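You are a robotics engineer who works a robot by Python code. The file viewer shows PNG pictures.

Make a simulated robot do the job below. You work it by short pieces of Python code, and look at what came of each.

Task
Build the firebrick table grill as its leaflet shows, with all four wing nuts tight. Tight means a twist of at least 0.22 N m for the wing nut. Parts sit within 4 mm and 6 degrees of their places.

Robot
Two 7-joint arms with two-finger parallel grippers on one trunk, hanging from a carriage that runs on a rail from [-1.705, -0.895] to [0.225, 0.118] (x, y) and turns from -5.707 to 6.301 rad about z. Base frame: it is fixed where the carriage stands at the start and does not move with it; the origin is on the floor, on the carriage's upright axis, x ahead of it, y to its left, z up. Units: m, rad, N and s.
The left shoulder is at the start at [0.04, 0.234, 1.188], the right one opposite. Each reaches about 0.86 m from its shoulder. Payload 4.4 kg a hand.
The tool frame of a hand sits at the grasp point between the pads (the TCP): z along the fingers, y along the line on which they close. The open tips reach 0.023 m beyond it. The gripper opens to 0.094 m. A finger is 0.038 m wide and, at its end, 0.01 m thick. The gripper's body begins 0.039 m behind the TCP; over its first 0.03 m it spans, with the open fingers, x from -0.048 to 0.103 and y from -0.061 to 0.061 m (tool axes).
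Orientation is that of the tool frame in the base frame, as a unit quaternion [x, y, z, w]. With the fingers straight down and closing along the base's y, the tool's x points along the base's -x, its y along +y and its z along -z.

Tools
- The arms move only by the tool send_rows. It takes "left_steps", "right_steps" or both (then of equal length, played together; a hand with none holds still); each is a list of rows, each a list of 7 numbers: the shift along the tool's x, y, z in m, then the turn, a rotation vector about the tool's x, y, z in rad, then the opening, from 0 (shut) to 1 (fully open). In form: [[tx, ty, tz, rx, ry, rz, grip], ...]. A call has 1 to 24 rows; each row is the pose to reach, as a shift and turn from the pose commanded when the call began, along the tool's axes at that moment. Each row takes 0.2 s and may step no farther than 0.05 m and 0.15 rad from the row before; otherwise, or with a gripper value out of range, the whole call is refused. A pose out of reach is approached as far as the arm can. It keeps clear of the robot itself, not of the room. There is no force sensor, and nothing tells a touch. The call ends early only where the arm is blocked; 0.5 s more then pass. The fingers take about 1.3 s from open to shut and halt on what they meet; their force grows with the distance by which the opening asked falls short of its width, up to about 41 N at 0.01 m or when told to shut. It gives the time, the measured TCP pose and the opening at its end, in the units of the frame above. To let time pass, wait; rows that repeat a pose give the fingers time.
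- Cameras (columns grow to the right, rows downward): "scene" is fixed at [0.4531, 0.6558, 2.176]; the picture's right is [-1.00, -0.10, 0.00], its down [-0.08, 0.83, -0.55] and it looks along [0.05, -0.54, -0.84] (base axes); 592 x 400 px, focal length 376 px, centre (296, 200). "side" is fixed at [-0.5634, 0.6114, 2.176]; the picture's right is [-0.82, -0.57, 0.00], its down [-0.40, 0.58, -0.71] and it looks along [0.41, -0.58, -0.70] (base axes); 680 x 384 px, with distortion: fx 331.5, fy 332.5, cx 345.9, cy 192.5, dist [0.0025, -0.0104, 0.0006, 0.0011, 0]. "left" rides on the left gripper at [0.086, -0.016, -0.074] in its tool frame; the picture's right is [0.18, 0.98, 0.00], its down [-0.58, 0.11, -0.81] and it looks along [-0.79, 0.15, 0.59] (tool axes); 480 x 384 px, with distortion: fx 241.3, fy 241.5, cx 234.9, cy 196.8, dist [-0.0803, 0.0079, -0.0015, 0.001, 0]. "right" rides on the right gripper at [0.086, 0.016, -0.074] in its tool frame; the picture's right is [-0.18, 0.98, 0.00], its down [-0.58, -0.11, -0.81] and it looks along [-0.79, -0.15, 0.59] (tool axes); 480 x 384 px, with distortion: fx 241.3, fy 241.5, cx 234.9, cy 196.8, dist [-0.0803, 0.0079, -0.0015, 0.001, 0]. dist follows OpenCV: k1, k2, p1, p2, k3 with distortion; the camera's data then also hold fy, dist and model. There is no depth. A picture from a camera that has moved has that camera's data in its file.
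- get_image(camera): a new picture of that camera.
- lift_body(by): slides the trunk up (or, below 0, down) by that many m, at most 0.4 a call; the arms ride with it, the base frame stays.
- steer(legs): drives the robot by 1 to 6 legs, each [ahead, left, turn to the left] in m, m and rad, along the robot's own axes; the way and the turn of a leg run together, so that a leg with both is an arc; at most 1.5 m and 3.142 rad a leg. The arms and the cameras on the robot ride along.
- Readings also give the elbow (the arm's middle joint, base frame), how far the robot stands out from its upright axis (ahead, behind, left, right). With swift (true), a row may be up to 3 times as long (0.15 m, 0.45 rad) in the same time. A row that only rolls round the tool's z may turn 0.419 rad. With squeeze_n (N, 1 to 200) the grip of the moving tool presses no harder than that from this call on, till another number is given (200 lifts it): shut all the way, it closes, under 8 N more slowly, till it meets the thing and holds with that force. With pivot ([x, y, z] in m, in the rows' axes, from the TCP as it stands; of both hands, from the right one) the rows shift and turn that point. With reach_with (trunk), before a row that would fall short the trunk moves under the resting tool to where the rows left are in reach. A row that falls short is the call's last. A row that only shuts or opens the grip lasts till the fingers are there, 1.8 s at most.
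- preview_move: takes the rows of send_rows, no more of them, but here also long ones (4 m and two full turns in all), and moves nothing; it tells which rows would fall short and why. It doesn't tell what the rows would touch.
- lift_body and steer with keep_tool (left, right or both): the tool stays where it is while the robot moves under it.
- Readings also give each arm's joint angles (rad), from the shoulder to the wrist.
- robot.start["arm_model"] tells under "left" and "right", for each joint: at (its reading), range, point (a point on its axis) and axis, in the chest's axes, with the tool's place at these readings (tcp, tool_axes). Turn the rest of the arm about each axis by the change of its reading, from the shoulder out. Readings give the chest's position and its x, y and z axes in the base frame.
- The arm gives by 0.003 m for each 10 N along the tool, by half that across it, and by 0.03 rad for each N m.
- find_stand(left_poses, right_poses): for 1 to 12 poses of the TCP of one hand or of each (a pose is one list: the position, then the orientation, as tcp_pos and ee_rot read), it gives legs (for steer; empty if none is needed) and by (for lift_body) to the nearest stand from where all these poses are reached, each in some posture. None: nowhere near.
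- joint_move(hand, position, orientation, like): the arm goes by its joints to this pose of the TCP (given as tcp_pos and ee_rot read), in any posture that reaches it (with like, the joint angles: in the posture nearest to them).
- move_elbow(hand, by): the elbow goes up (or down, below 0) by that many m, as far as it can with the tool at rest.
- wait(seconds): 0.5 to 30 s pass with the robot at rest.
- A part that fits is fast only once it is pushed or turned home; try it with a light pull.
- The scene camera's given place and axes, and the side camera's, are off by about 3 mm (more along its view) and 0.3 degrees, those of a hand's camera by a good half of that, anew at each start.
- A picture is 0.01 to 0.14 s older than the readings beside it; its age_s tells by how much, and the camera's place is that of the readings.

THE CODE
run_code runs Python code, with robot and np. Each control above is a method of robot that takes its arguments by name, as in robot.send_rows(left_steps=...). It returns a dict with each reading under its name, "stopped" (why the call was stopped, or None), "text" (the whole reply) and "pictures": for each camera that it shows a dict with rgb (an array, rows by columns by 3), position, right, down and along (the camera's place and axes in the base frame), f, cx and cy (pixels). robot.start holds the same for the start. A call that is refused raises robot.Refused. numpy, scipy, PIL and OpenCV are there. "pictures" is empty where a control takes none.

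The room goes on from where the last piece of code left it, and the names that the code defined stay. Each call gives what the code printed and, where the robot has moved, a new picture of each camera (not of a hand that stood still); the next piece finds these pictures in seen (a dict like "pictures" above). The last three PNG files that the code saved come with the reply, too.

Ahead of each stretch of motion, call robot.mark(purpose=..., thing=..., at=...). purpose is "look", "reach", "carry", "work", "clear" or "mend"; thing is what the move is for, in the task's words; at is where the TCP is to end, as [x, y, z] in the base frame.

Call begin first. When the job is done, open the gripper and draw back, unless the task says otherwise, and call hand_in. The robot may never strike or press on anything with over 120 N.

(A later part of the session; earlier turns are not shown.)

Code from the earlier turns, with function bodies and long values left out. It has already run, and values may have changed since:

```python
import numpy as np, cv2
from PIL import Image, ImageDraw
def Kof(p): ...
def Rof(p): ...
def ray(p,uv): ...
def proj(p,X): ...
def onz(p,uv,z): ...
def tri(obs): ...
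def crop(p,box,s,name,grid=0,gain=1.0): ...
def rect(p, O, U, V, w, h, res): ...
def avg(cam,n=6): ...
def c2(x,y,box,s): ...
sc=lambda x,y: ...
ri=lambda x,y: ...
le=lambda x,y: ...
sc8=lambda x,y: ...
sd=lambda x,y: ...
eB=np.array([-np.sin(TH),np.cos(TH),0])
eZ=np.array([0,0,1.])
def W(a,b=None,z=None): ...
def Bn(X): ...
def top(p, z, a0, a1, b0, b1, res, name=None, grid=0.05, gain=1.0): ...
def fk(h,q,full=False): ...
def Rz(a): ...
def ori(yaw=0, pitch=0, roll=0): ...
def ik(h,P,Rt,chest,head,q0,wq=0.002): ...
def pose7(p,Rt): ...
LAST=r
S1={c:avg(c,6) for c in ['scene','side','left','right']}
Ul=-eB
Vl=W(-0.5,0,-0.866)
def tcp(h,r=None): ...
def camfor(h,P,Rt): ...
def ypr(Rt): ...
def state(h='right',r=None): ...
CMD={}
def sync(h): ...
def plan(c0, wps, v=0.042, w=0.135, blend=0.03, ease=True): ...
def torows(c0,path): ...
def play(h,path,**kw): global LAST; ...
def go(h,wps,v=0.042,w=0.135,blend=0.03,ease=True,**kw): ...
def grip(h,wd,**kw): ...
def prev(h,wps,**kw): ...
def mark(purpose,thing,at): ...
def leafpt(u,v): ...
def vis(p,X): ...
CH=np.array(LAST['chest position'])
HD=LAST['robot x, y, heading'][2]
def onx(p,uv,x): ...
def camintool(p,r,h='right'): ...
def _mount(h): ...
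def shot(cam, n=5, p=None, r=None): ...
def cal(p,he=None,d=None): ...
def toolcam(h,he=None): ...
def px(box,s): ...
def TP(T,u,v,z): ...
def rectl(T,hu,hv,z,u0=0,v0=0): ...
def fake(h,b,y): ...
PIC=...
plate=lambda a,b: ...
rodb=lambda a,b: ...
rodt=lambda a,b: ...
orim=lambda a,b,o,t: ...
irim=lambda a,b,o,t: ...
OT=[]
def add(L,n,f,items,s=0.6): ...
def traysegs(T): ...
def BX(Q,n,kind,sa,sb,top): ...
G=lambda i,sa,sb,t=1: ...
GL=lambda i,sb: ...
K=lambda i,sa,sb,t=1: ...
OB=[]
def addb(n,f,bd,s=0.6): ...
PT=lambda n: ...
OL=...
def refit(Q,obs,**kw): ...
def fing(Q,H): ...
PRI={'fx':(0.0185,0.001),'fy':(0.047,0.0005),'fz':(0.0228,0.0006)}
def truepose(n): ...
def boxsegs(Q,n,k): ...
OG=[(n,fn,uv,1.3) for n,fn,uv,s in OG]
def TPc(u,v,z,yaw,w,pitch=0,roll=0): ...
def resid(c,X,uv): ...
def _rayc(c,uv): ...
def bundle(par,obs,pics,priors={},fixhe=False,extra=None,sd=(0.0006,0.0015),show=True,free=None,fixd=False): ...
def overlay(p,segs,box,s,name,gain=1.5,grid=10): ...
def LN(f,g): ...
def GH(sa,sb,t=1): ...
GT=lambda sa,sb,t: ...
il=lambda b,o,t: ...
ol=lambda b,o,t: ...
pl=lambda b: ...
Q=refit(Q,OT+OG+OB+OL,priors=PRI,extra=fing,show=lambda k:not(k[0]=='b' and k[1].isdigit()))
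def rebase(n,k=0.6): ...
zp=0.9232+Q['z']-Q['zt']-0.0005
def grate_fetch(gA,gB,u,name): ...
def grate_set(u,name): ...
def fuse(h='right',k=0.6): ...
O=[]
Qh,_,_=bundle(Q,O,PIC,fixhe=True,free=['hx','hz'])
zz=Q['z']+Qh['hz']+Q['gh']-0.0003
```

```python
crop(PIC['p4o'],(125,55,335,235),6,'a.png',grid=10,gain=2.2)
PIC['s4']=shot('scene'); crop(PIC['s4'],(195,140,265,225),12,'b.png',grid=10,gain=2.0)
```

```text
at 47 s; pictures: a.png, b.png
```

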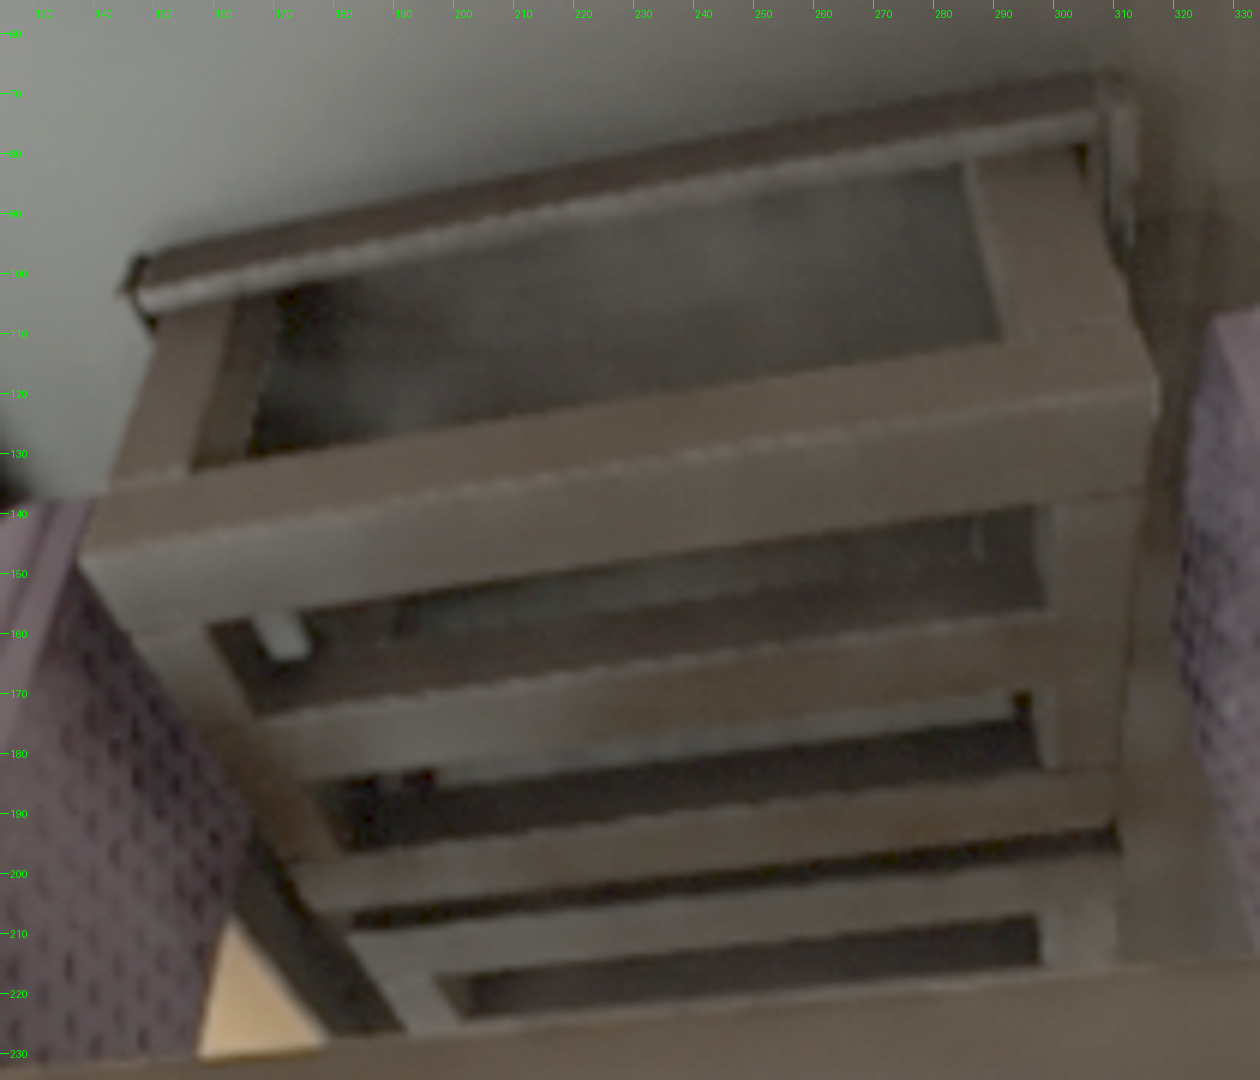

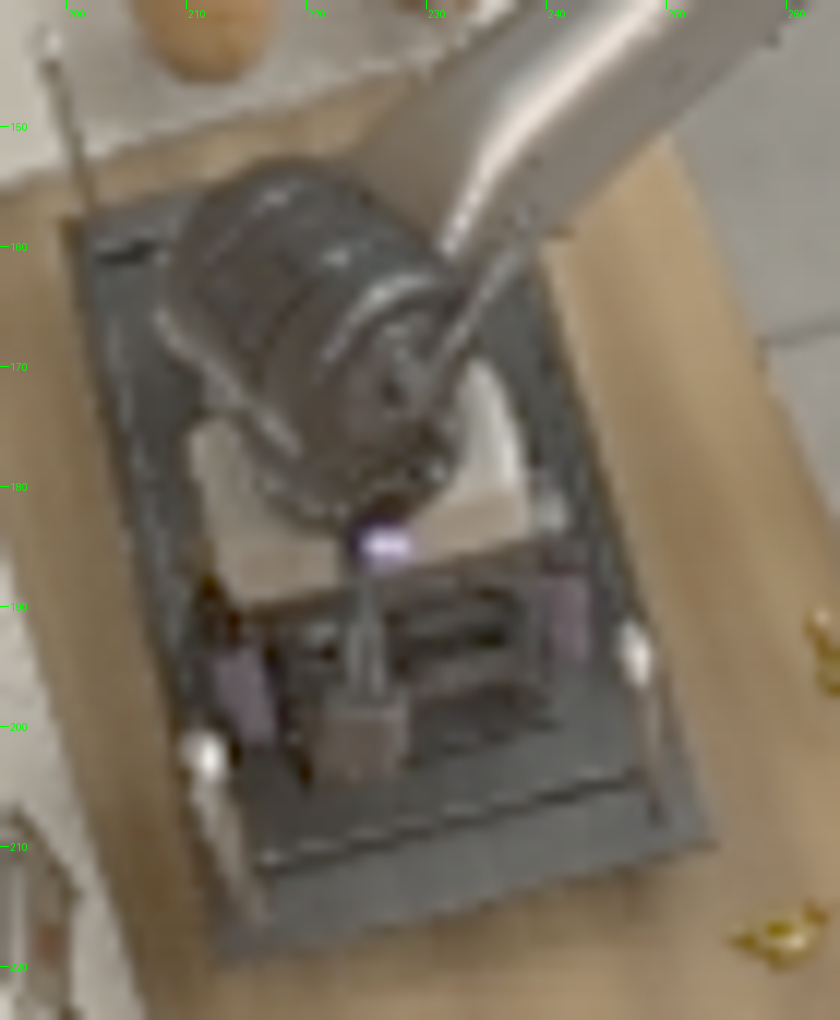

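```python
f=px((125,55),6)
ie=lambda a,o,t:LN(irim(a,1,o,t),irim(a,-1,o,t)); oe=lambda a,o,t:LN(orim(a,1,o,t),orim(a,-1,o,t))
add(OT,'p4o',f,[(ie(1,1,1),(400,241)),(ie(1,1,1),(800,160)),(ie(1,0,1),(400,263)),(ie(1,0,1),(800,184)),(il(1,0,1),(1108,180)),(il(1,1,1),(1138,180)),(irim(1,-1,1,1),(118,292)),(irim(1,-1,1,0),(137,255))],0.6)
add(OT,'p4o',px((80,0),4),[(oe(1,1,1),(200,170)),(oe(1,0,1),(200,195)),(oe(1,1,1),(800,28)),(oe(1,0,1),(800,55)),(oe(1,1,0),(200,148)),(ol(-1,0,1),(90,500)),(ol(1,0,1),(1168,300)),(ol(1,1,1),(1192,300)),(pl(1),(1228,260))],0.8)
GP=lambda n,sa,sb:(lambda Q:TP(Q,Q[n+'u']+sb*Q['gb']+sa*Q['ga']*Q[n+'r'],Q[n+'v']+sa*Q['ga']-sb*Q['gb']*Q[n+'r'],Q['z']+Q['gh']+Q[n+'dz']))
Q.update(q4u=0.077,q4v=0,q4r=0,q4dz=0,q3u=0.0256,q3v=0,q3r=0,q3dz=0)
OP=[]; add(OP,'p4o',f,[(GP('q4',-1,1),(78,562)),(GP('q4',1,1),(1160,387)),(GP('q4',1,-1),(1118,820)),(GP('q4',-1,-1),(325,915)),(GP('q3',-1,1),(348,933)),(GP('q3',1,1),(1120,852))],0.6)
PRI['q3dz']=(0,0.0003)
Q=refit(Q,OT+OG+OB+OL+OP,priors=PRI,extra=fing,show=lambda k:not(k[0] in 'bg' and k[1].isdigit()))
```

```text
A 0.6286(0.4), B -0.5876(0.8), yaw -0.0844(2.0), z 0.9047(1.1), pu 0.1644(0.7), pv 0.0810(0.4), ru 0.1507(0.6), rv 0.0677(0.4), rh 0.1050(0.7), ou 0.1336(0.5), ov 0.0705(0.3), oh 0.0092(0.5), iu 0.1036(0.5), iv 0.0410(0.2), ih 0.0065(0.4), t 0.0023(0.1), zt 0.8787(1.0), ga 0.0389(0.2), gb 0.0242(0.2), gh 0.0378(0.3), ba 0.0435(0.2), bb 0.0122(0.1), bh 0.0865(0.5), LA 0.9071(1.6), LB -0.3550(1.1), Lz 1.1426(1.4), fx 0.0179(0.3), fy 0.0472(0.3), fz 0.0227(0.6), ft -0.0274(0.7), hx -0.0002(0.6), hz 0.0070(0.9), q4u 0.0792(0.7), q4v -0.0007(0.2), q4r 0.0012(4.6), q4dz 0.0009(0.6), q3u 0.0251(0.8), q3v -0.0004(0.4), q3r -0.0160(11.9), q3dz -0.0000(0.3)
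rms px 0.46 worst [('l1', 195, array([0.7, 2. ])), ('l0', 83, array([-0. ,  1.9])), ('r0', 177, array([0.6, 1.7])), ('p4o', 68, array([1.6, 0. ]))]
left [-1.1 -0.4  1.3 -0.9 -0.2 -0.4]
right [ 3.5  1.3 -1.3  0.7 -4.   3.3]
scene [-1.   0.3  0.5 -0.8  1.8  2.2]
at 47 s; pictures: none, as the robot has not moved
```

```python
mark('mend','grate',TPc(0.0768,0,0.947,-90,0.06))
grip('right',0.06)
c=CMD['right'].copy(); c[:3]+=TP(Q,-0.0026,0.0,-0.0004)-TP(Q,0,0,0)
go('right',c)
mark('clear','grate',TPc(0.0768,0,0.995,-90,0.094))
grip('right',0.094)
PIC['p4p']=shot('right'); crop(PIC['p4p'],(125,55,335,235),6,'a.png',grid=10,gain=2.2)
print(rebase('p4p',0.6))
```

```text
right tcp [ 0.6349 -0.5113  0.9464] ypr [-95.11   0.13   0.22] w 0.0788 q [1.37, 1.531, -1.597, 1.93, -1.663, 1.361, -1.073] elb [ 0.33  -0.611  1.18 ] t 48.4 stopped None
right tcp [ 0.6359 -0.5121  0.9484] ypr [-95.11   0.13   0.22] w 0.0788 q [1.37, 1.531, -1.595, 1.925, -1.662, 1.36, -1.08] elb [ 0.33  -0.611  1.18 ] t 48.9 stopped None
right tcp [ 0.6345 -0.5137  0.9473] ypr [-95.11   0.22   0.29] w 0.0937 q [1.368, 1.531, -1.597, 1.923, -1.663, 1.358, -1.08] elb [ 0.33  -0.611  1.18 ] t 49.9 stopped None
[ 0.21  0.82 -0.09 -0.1   0.08  0.08]
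at 50 s; pictures: scene, side, a.png
```

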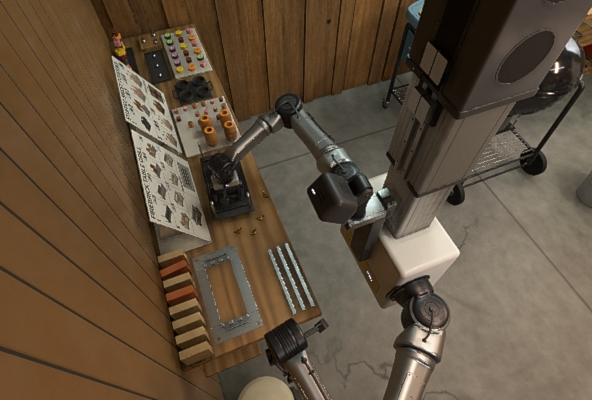

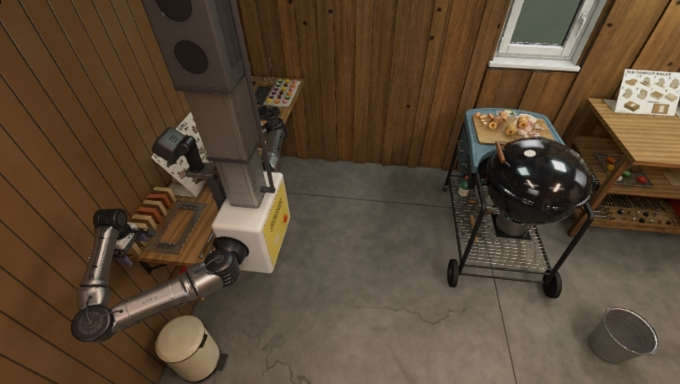

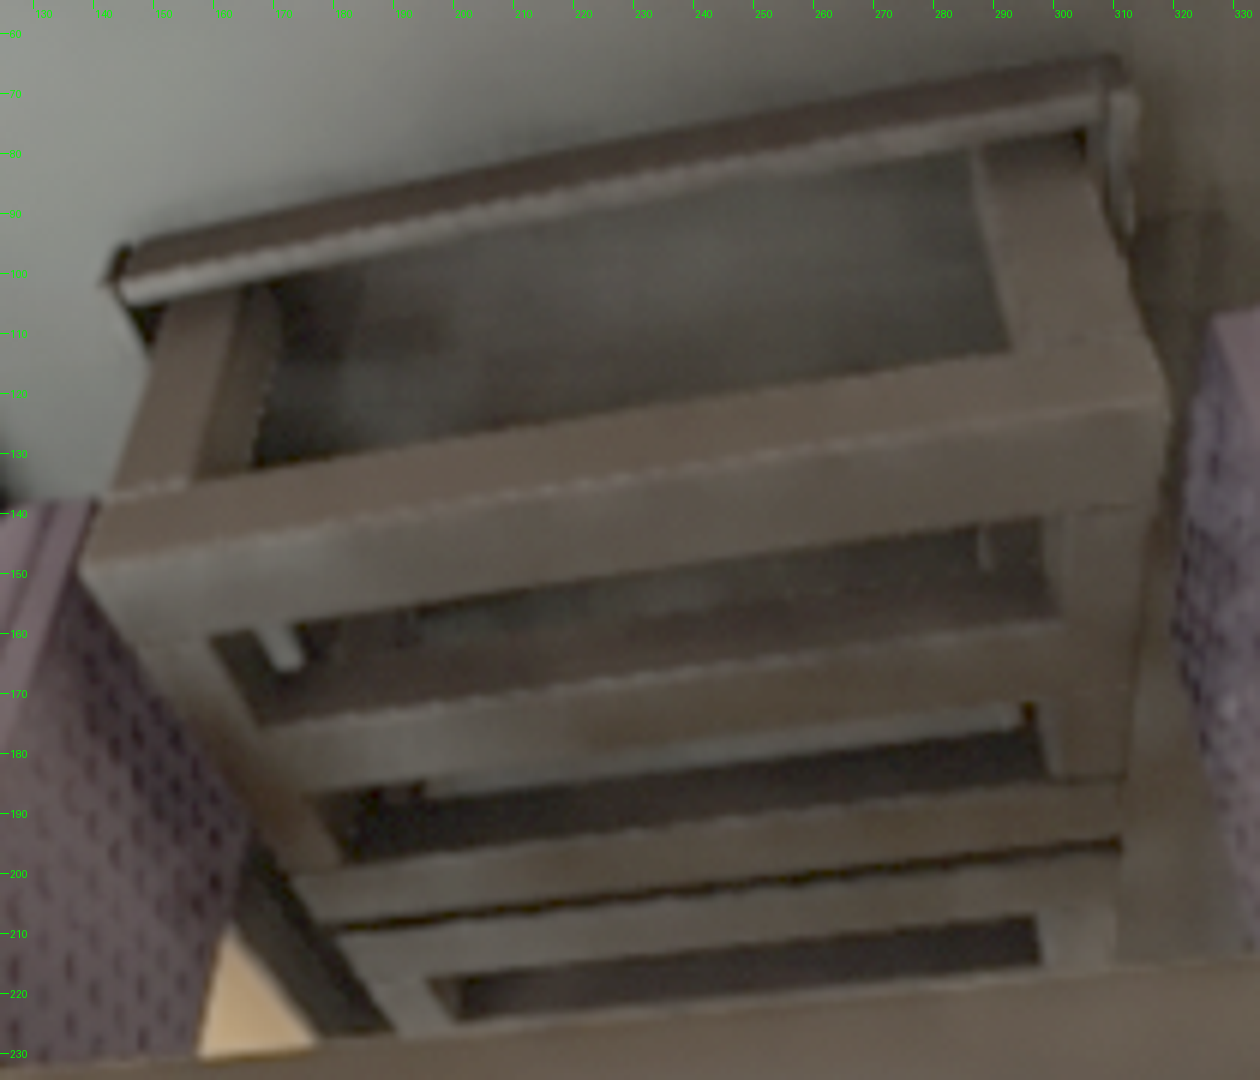

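```python
print(Bn(onz(cal(PIC['l1']),[(180,17),(290,43),(385,61)],0.0)))
BW=0.036
def bpre(i,z=1.0,w=BW): return [Q['b%dA'%i],Q['b%dB'%i],z,np.degrees(Q['b%dy'%i]),0,0,w]
c=CMD['right'].copy(); c[2]+=0.05
wp=[c,TPc(0.12,0,1.06,-90,0.06),[0.86,-0.19,1.06,-8,0,0,BW],bpre(5,1.04),bpre(5)]
prev('right',wp)
q=np.array(LAST['right_joint angles'])
for i in (5,7,8,1):
    b=bpre(i,0.953); qq,e=ik('right',W(b[:3]),ori(*b[3:6]),CH,HD,q); _,_,pts_=fk('right',qq,True)
    print(i,np.round(qq,2),e,Bn(CH+Rz(HD)@pts_[3]))
```

```text
[[ 0.9575 -0.0022  0.    ]
 [ 0.9725  0.5169  0.    ]
 [ 0.9457  1.025   0.    ]]
17 every row is in reach
5 [ 1.47  0.41 -1.6   1.14 -1.63  1.47 -2.41] 6.0671538885401745e-05 [ 0.6384 -0.3583  1.1507]
7 [ 1.46  0.57 -1.6   1.15 -1.62  1.46 -2.67] 6.339626604590467e-05 [ 0.6151 -0.412   1.1525]
8 [ 1.46  0.65 -1.59  1.13 -1.61  1.46 -2.64] 6.305302221727534e-05 [ 0.6007 -0.4366  1.1531]
1 [ 1.46 -0.05 -1.6   0.76 -1.63  1.48 -2.33] 0.00011887833238632484 [ 0.6556 -0.186   1.1471]
at 50 s; pictures: scene, side
```

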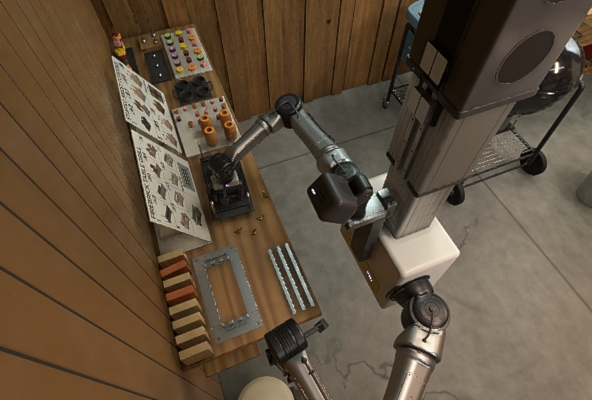

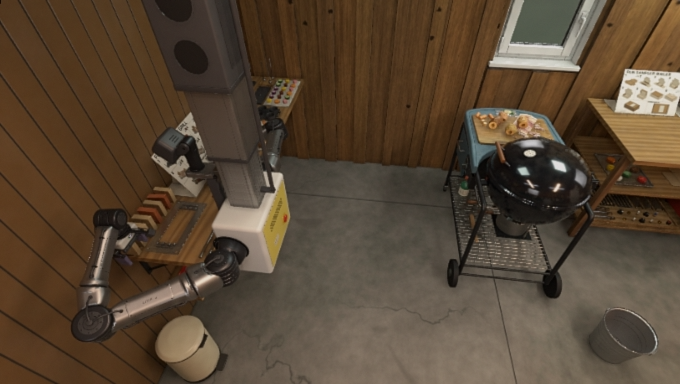

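```python
ims=[]
for Aw in (0.96,0.975,0.99):
    rows=[]
    for n,z1 in (('r1',1.14),('l1',1.10),('r2',1.25),('s0',1.3)):
        rows.append(rect(cal(PIC[n]),W(Aw,0.4,z1),-eB,-eZ,1.3,0.06,0.001))
    ims.append(np.vstack(rows+[np.full((10,rows[0].shape[1],3),255,np.uint8)]))
Image.fromarray((255*(np.vstack(ims)/255.)**(1/1.5)).astype(np.uint8)).save('a.png')
# wrist size: draw circles of 0.04, 0.05, 0.06 m about the wrist centre
def circ(c,r): return [np.array(c)+r*np.array([np.cos(t),np.sin(t),0]) for t in np.linspace(0,2*np.pi,25)]
p=shot('scene',p=S1['scene'])
overlay(p,[circ([0.7963,-0.1331,1.2422+0.162],r) for r in (0.05,0.07)],(145,195,245,290),9,'b.png',gain=1.6)
```

```text
at 50 s; pictures: a.png, b.png
```

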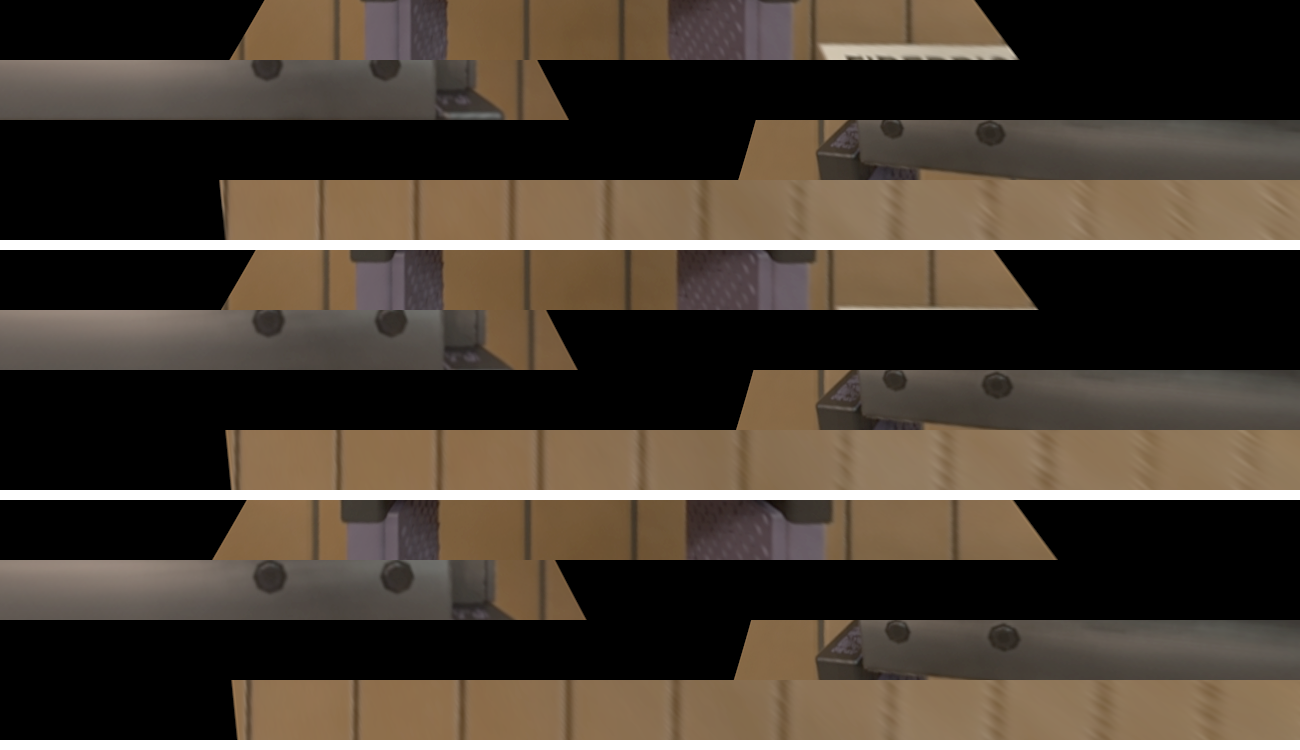

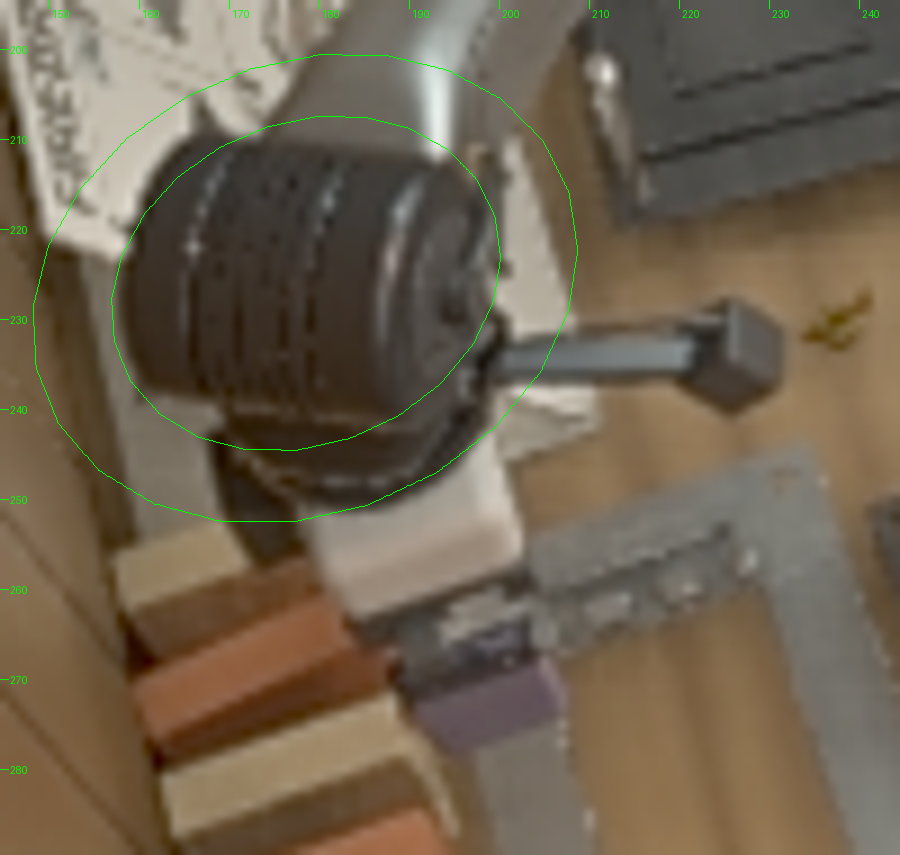

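```python
def bpre(i,z=1.0,w=BW):
    y=Q['b%dy'%i]; return [Q['b%dA'%i]-0.006*np.cos(y),Q['b%dB'%i]-0.006*np.sin(y),z,np.degrees(y),0,0,w]
c=CMD['right'].copy(); c[2]+=0.055
mark('reach','red firebrick',bpre(5,0.953))
go('right',[c,TPc(0.11,0,1.06,-88,0.07),[0.86,-0.19,1.06,-8,0,0,BW],bpre(5,1.03),bpre(5,1.002)],blend=0.035)
PIC['b5']=shot('right'); print(rebase('b5',0))
overlay(PIC['b5'],sum([boxsegs(Q,'b%d'%i,'b') for i in (4,5,6)],[]),(100,0,400,235),4,'a.png',gain=1.3)
crop(PIC['b5'],(100,0,400,235),4,'b.png',grid=10,gain=1.3)
```

```text
right tcp [ 0.8943 -0.1676  1.0017] ypr [-0.26 -0.08  0.14] w 0.0364 q [1.527, 0.443, -1.56, 1.199, -1.6, 1.546, -2.384] elb [ 0.636 -0.368  1.173] t 54.1 stopped None
[-0.5  -0.73 -0.52 -0.09 -0.12  0.19]
at 54 s; pictures: scene, right, side, a.png, b.png
```

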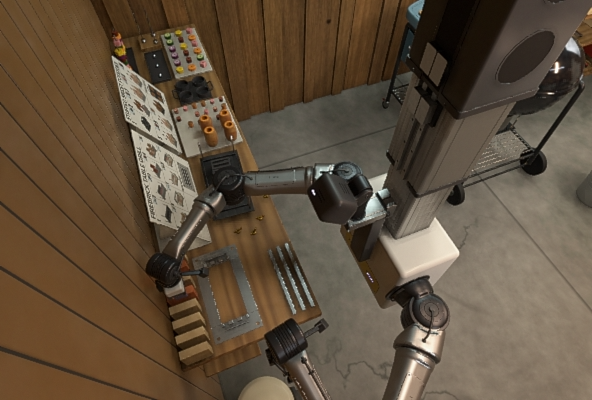

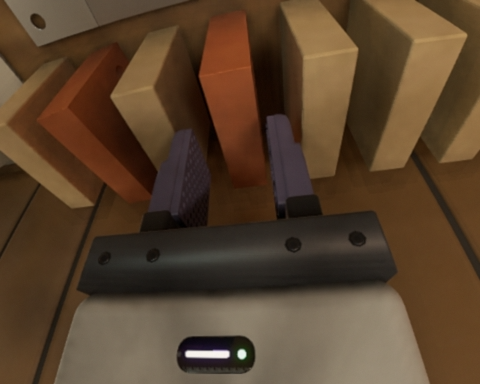

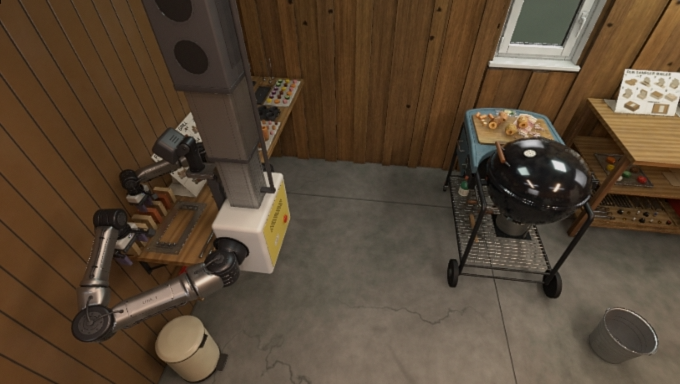

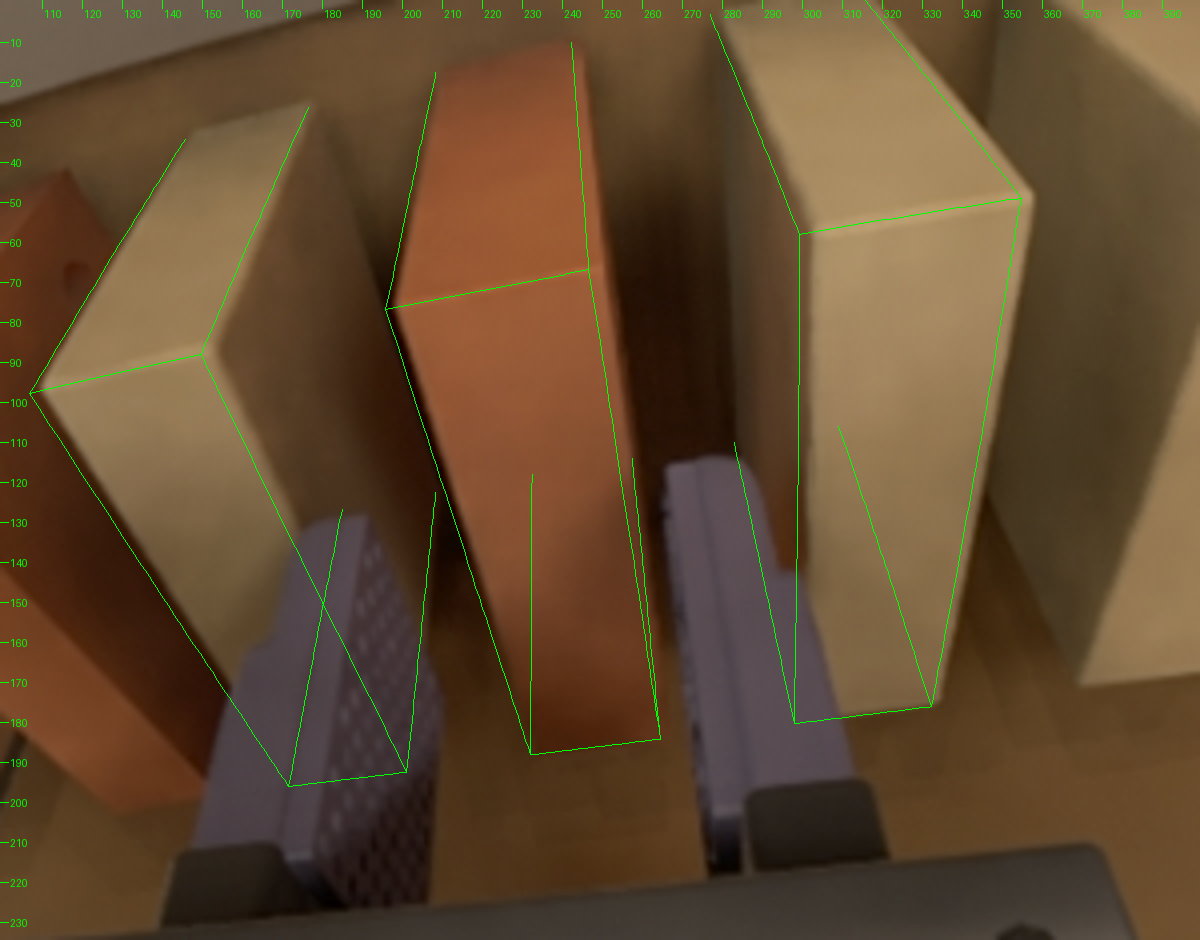

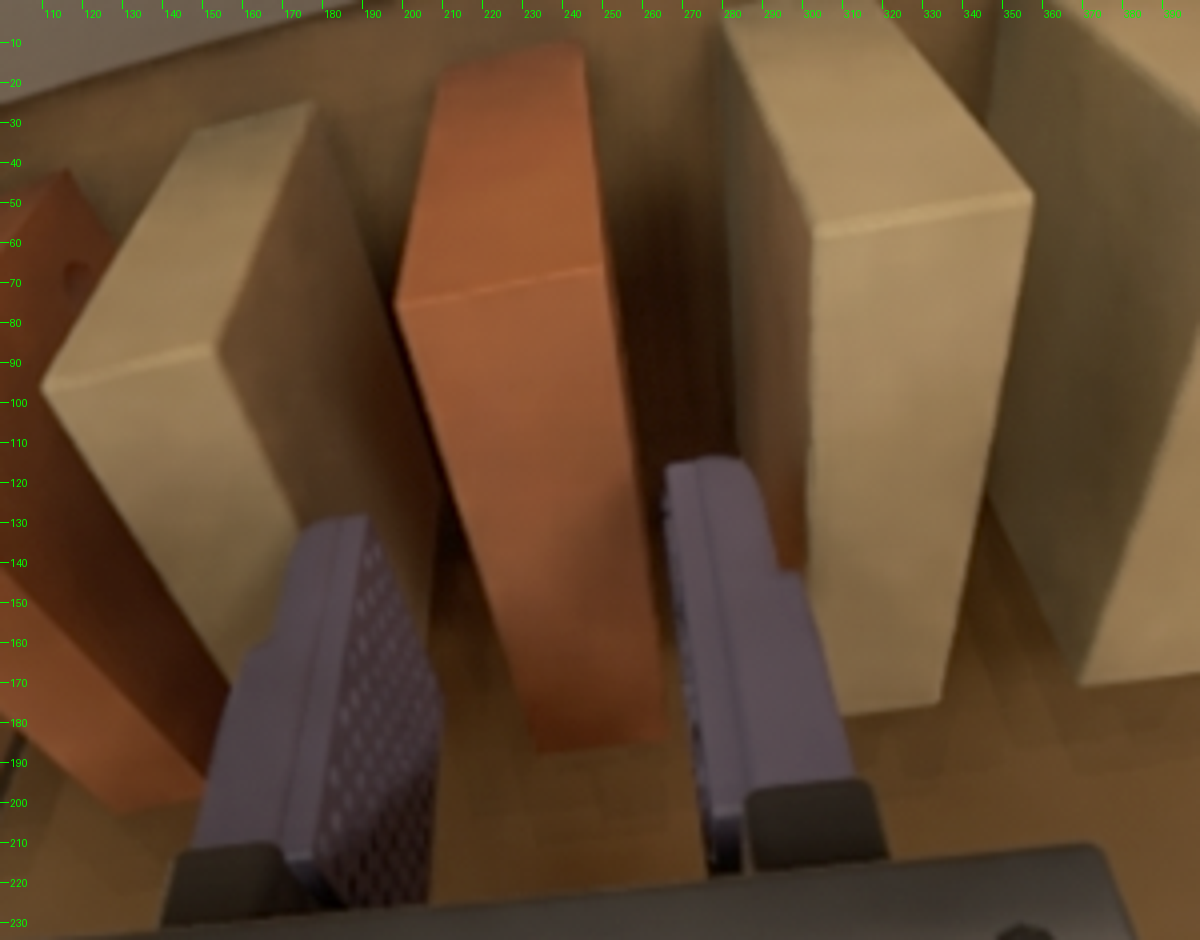

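```python
crop(PIC['b5'],(0,0,180,220),6,'a.png',grid=10,gain=1.6)
Image.fromarray(rect(cal(PIC['r2']),W(0.909,-0.357,1.143)+0.20*Ul+0.03*Vl,Ul,Vl,0.22,0.10,0.00017)).save('b.png')
```

```text
at 54 s; pictures: a.png, b.png
```

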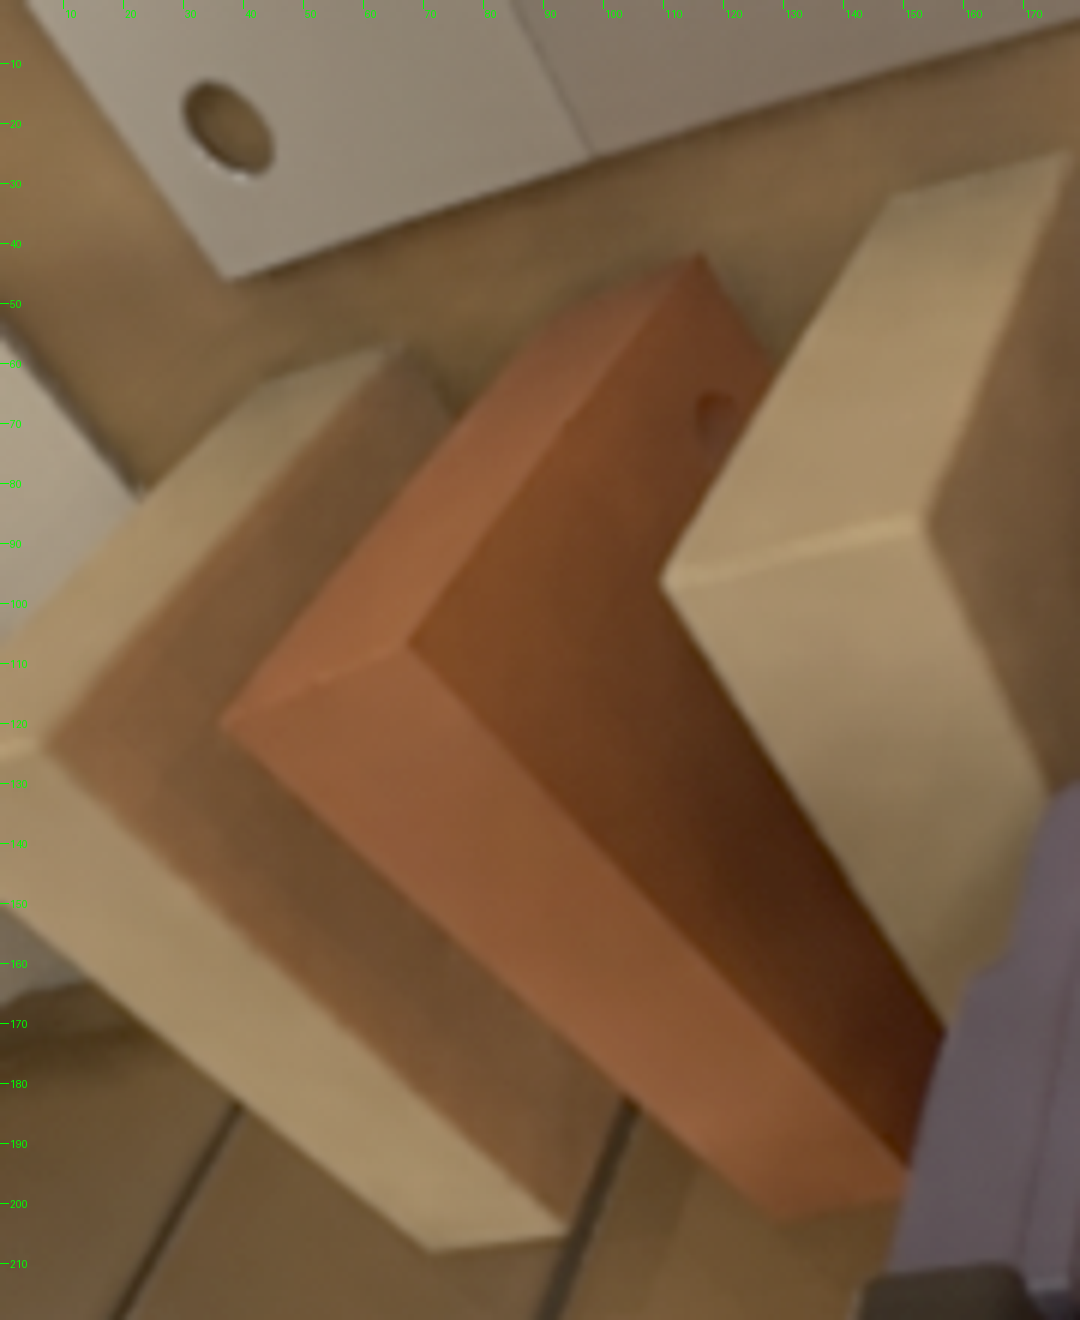

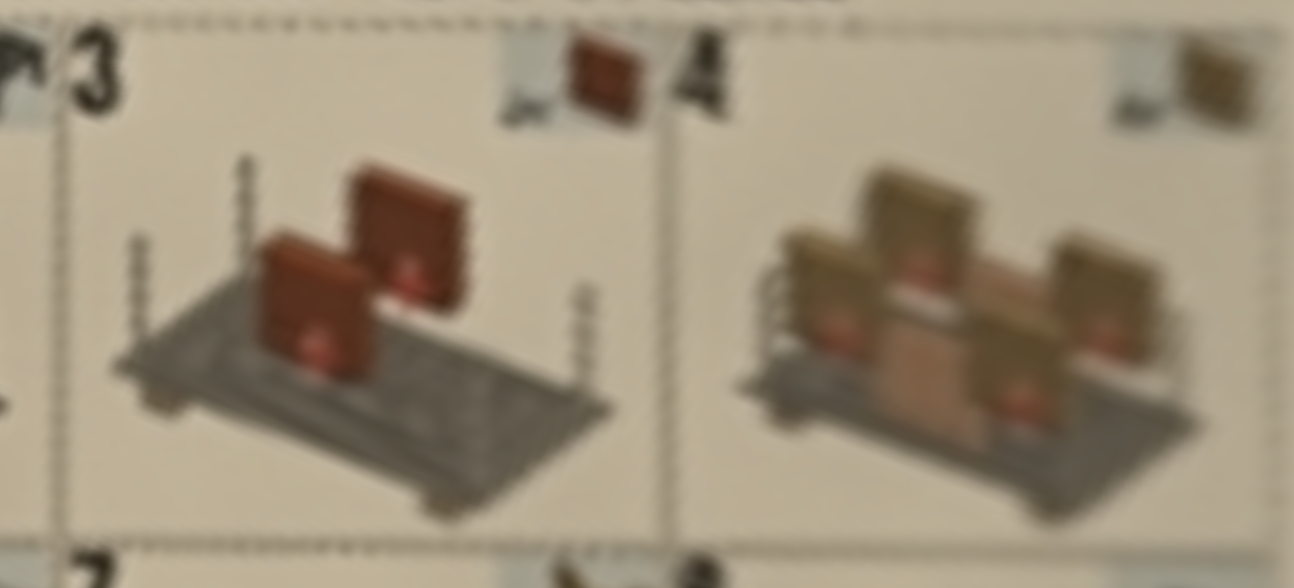

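```python
addb('b5',px((100,0),4),{5:[(394,303),(604,264),(536,754),(668,738),(440,70),(585,40)],6:[(40,386),(216,345),None,None,(193,130),(315,100)],4:[(812,235),(1036,193),None,(941,702),None,None]},0.7)
addb('b5',px((0,0),6),{7:[(215,722),(408,643),(778,1223),None,None,(702,252)],8:[None,(42,745),(430,1253),(570,1233),(262,383),(405,343)]},0.7)
Q=refit(Q,OT+OG+OB+OL+OP,priors=PRI,extra=fing,show=lambda k:not(k[0] in 'gq' and k[1].isdigit()))
print(rebase('b5',0.9))
```

```text
A 0.6287(0.4), B -0.5873(0.7), yaw -0.0835(1.9), z 0.9049(1.0), pu 0.1643(0.7), pv 0.0810(0.4), ru 0.1506(0.6), rv 0.0677(0.4), rh 0.1049(0.7), ou 0.1335(0.5), ov 0.0705(0.3), oh 0.0092(0.5), iu 0.1036(0.5), iv 0.0410(0.2), ih 0.0065(0.4), t 0.0023(0.1), zt 0.8789(0.9), ga 0.0389(0.2), gb 0.0242(0.2), gh 0.0378(0.3), ba 0.0436(0.2), bb 0.0123(0.1), bh 0.0865(0.4), LA 0.9070(1.5), LB -0.3545(1.1), Lz 1.1426(1.4), b1A 0.9008(0.9), b1B 0.0284(0.7), b1y 0.0045(8.5), b2A 0.9005(0.8), b2B -0.0200(0.7), b2y 0.0021(8.8), b3A 0.9003(0.8), b3B -0.0689(0.6), b3y -0.0068(8.0), b4A 0.9009(0.7), b4B -0.1170(0.5), b4y 0.0048(4.6), b5A 0.9005(0.7), b5B -0.1657(0.5), b5y -0.0040(4.4), b6A 0.9006(0.7), b6B -0.2140(0.6), b6y -0.0062(6.8), b7A 0.9019(0.7), b7B -0.2600(0.7), b7y 0.1135(6.7), b8A 0.9007(0.7), b8B -0.3110(0.7), b8y -0.0115(6.5), fx 0.0180(0.3), fy 0.0473(0.3), fz 0.0227(0.6), ft -0.0275(0.7), hx 0.0001(0.6), hz 0.0068(0.8)
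rms px 0.47 worst [('l1', 195, array([0.6, 2.1])), ('l0', 83, array([-0.1,  1.9])), ('r0', 177, array([0.6, 1.7])), ('r0', 99, array([0.3, 1.7]))]
left [-1.  -0.2  1.3 -0.9 -0.  -0.9]
right [ 3.7  1.1 -1.5 -0.  -4.   2.2]
scene [-1.2  0.6  0.8 -0.8  2.3  3. ]
[-0.32 -1.47 -0.35 -0.07 -0.11  0.18]
at 54 s; pictures: none, as the robot has not moved
```

```python
ZG=0.953; GW=0.008
def zplace(hz): return Q['z']+Q['bh']+hz
def brick_pick(i,name,thing):
    go('right',bpre(i,ZG))
    grip('right',GW)
    PIC[name+'h']=shot('right'); print(rebase(name+'h',0.6))
def brick_carry(i,u,v,name,thing,du=0.0,zh=None):
    b=bpre(i,ZG,GW); zh=zh or zplace(-0.0125)+0.019
    mark('carry',thing,TPc(u+0.006,v,zplace(-0.0125),-90,GW))
    up=list(b); up[2]=1.0
    out=list(b); out[0]-=0.105; out[1]-=0.105*np.tan(np.radians(b[3])); out[2]=1.075
    mid=TPc(0.19,max(v,0.0),1.11,-75,GW)
    go('right',[up,out,mid,TPc(u+0.006+du,v,1.11,-90,GW),TPc(u+0.006+du,v,zh,-90,GW)],blend=0.04)
    PIC[name]=shot('right'); print(rebase(name,0))
    overlay(PIC[name],traysegs(Q),(80,0,400,235),4,'a.png',gain=1.8)
    crop(PIC[name],(140,0,340,235),5,'b.png',grid=10,gain=1.8)
brick_pick(5,'k5','red firebrick')
brick_carry(5,0,0.0569,'k5','red firebrick')
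crop(PIC['k5h'],(140,0,340,235),5,'c.png',grid=10,gain=1.5)
```

```text
right tcp [ 0.8935 -0.1644  0.9538] ypr [-0.26 -0.08  0.14] w 0.0364 q [1.459, 0.431, -1.583, 1.183, -1.639, 1.478, -2.384] elb [ 0.634 -0.362  1.15 ] t 55.0 stopped None
right tcp [ 0.8936 -0.1648  0.954 ] ypr [-0.26 -0.11  0.03] w 0.025 q [1.461, 0.431, -1.583, 1.183, -1.639, 1.48, -2.384] elb [ 0.637 -0.361  1.152] t 55.9 stopped None
[-1.41  1.43  0.89  0.02 -0.14  0.05]
right tcp [ 0.6862 -0.5866  0.999 ] ypr [-94.85   0.41  -0.  ] w 0.025 q [1.56, 1.45, -1.634, 1.604, -1.581, 1.497, -1.333] elb [ 0.359 -0.602  1.184] t 60.7 stopped None
[ 0.1  -0.37  1.8  -0.05  0.34  0.06]
at 61 s; pictures: scene, right, side, a.png, b.png, c.png
```

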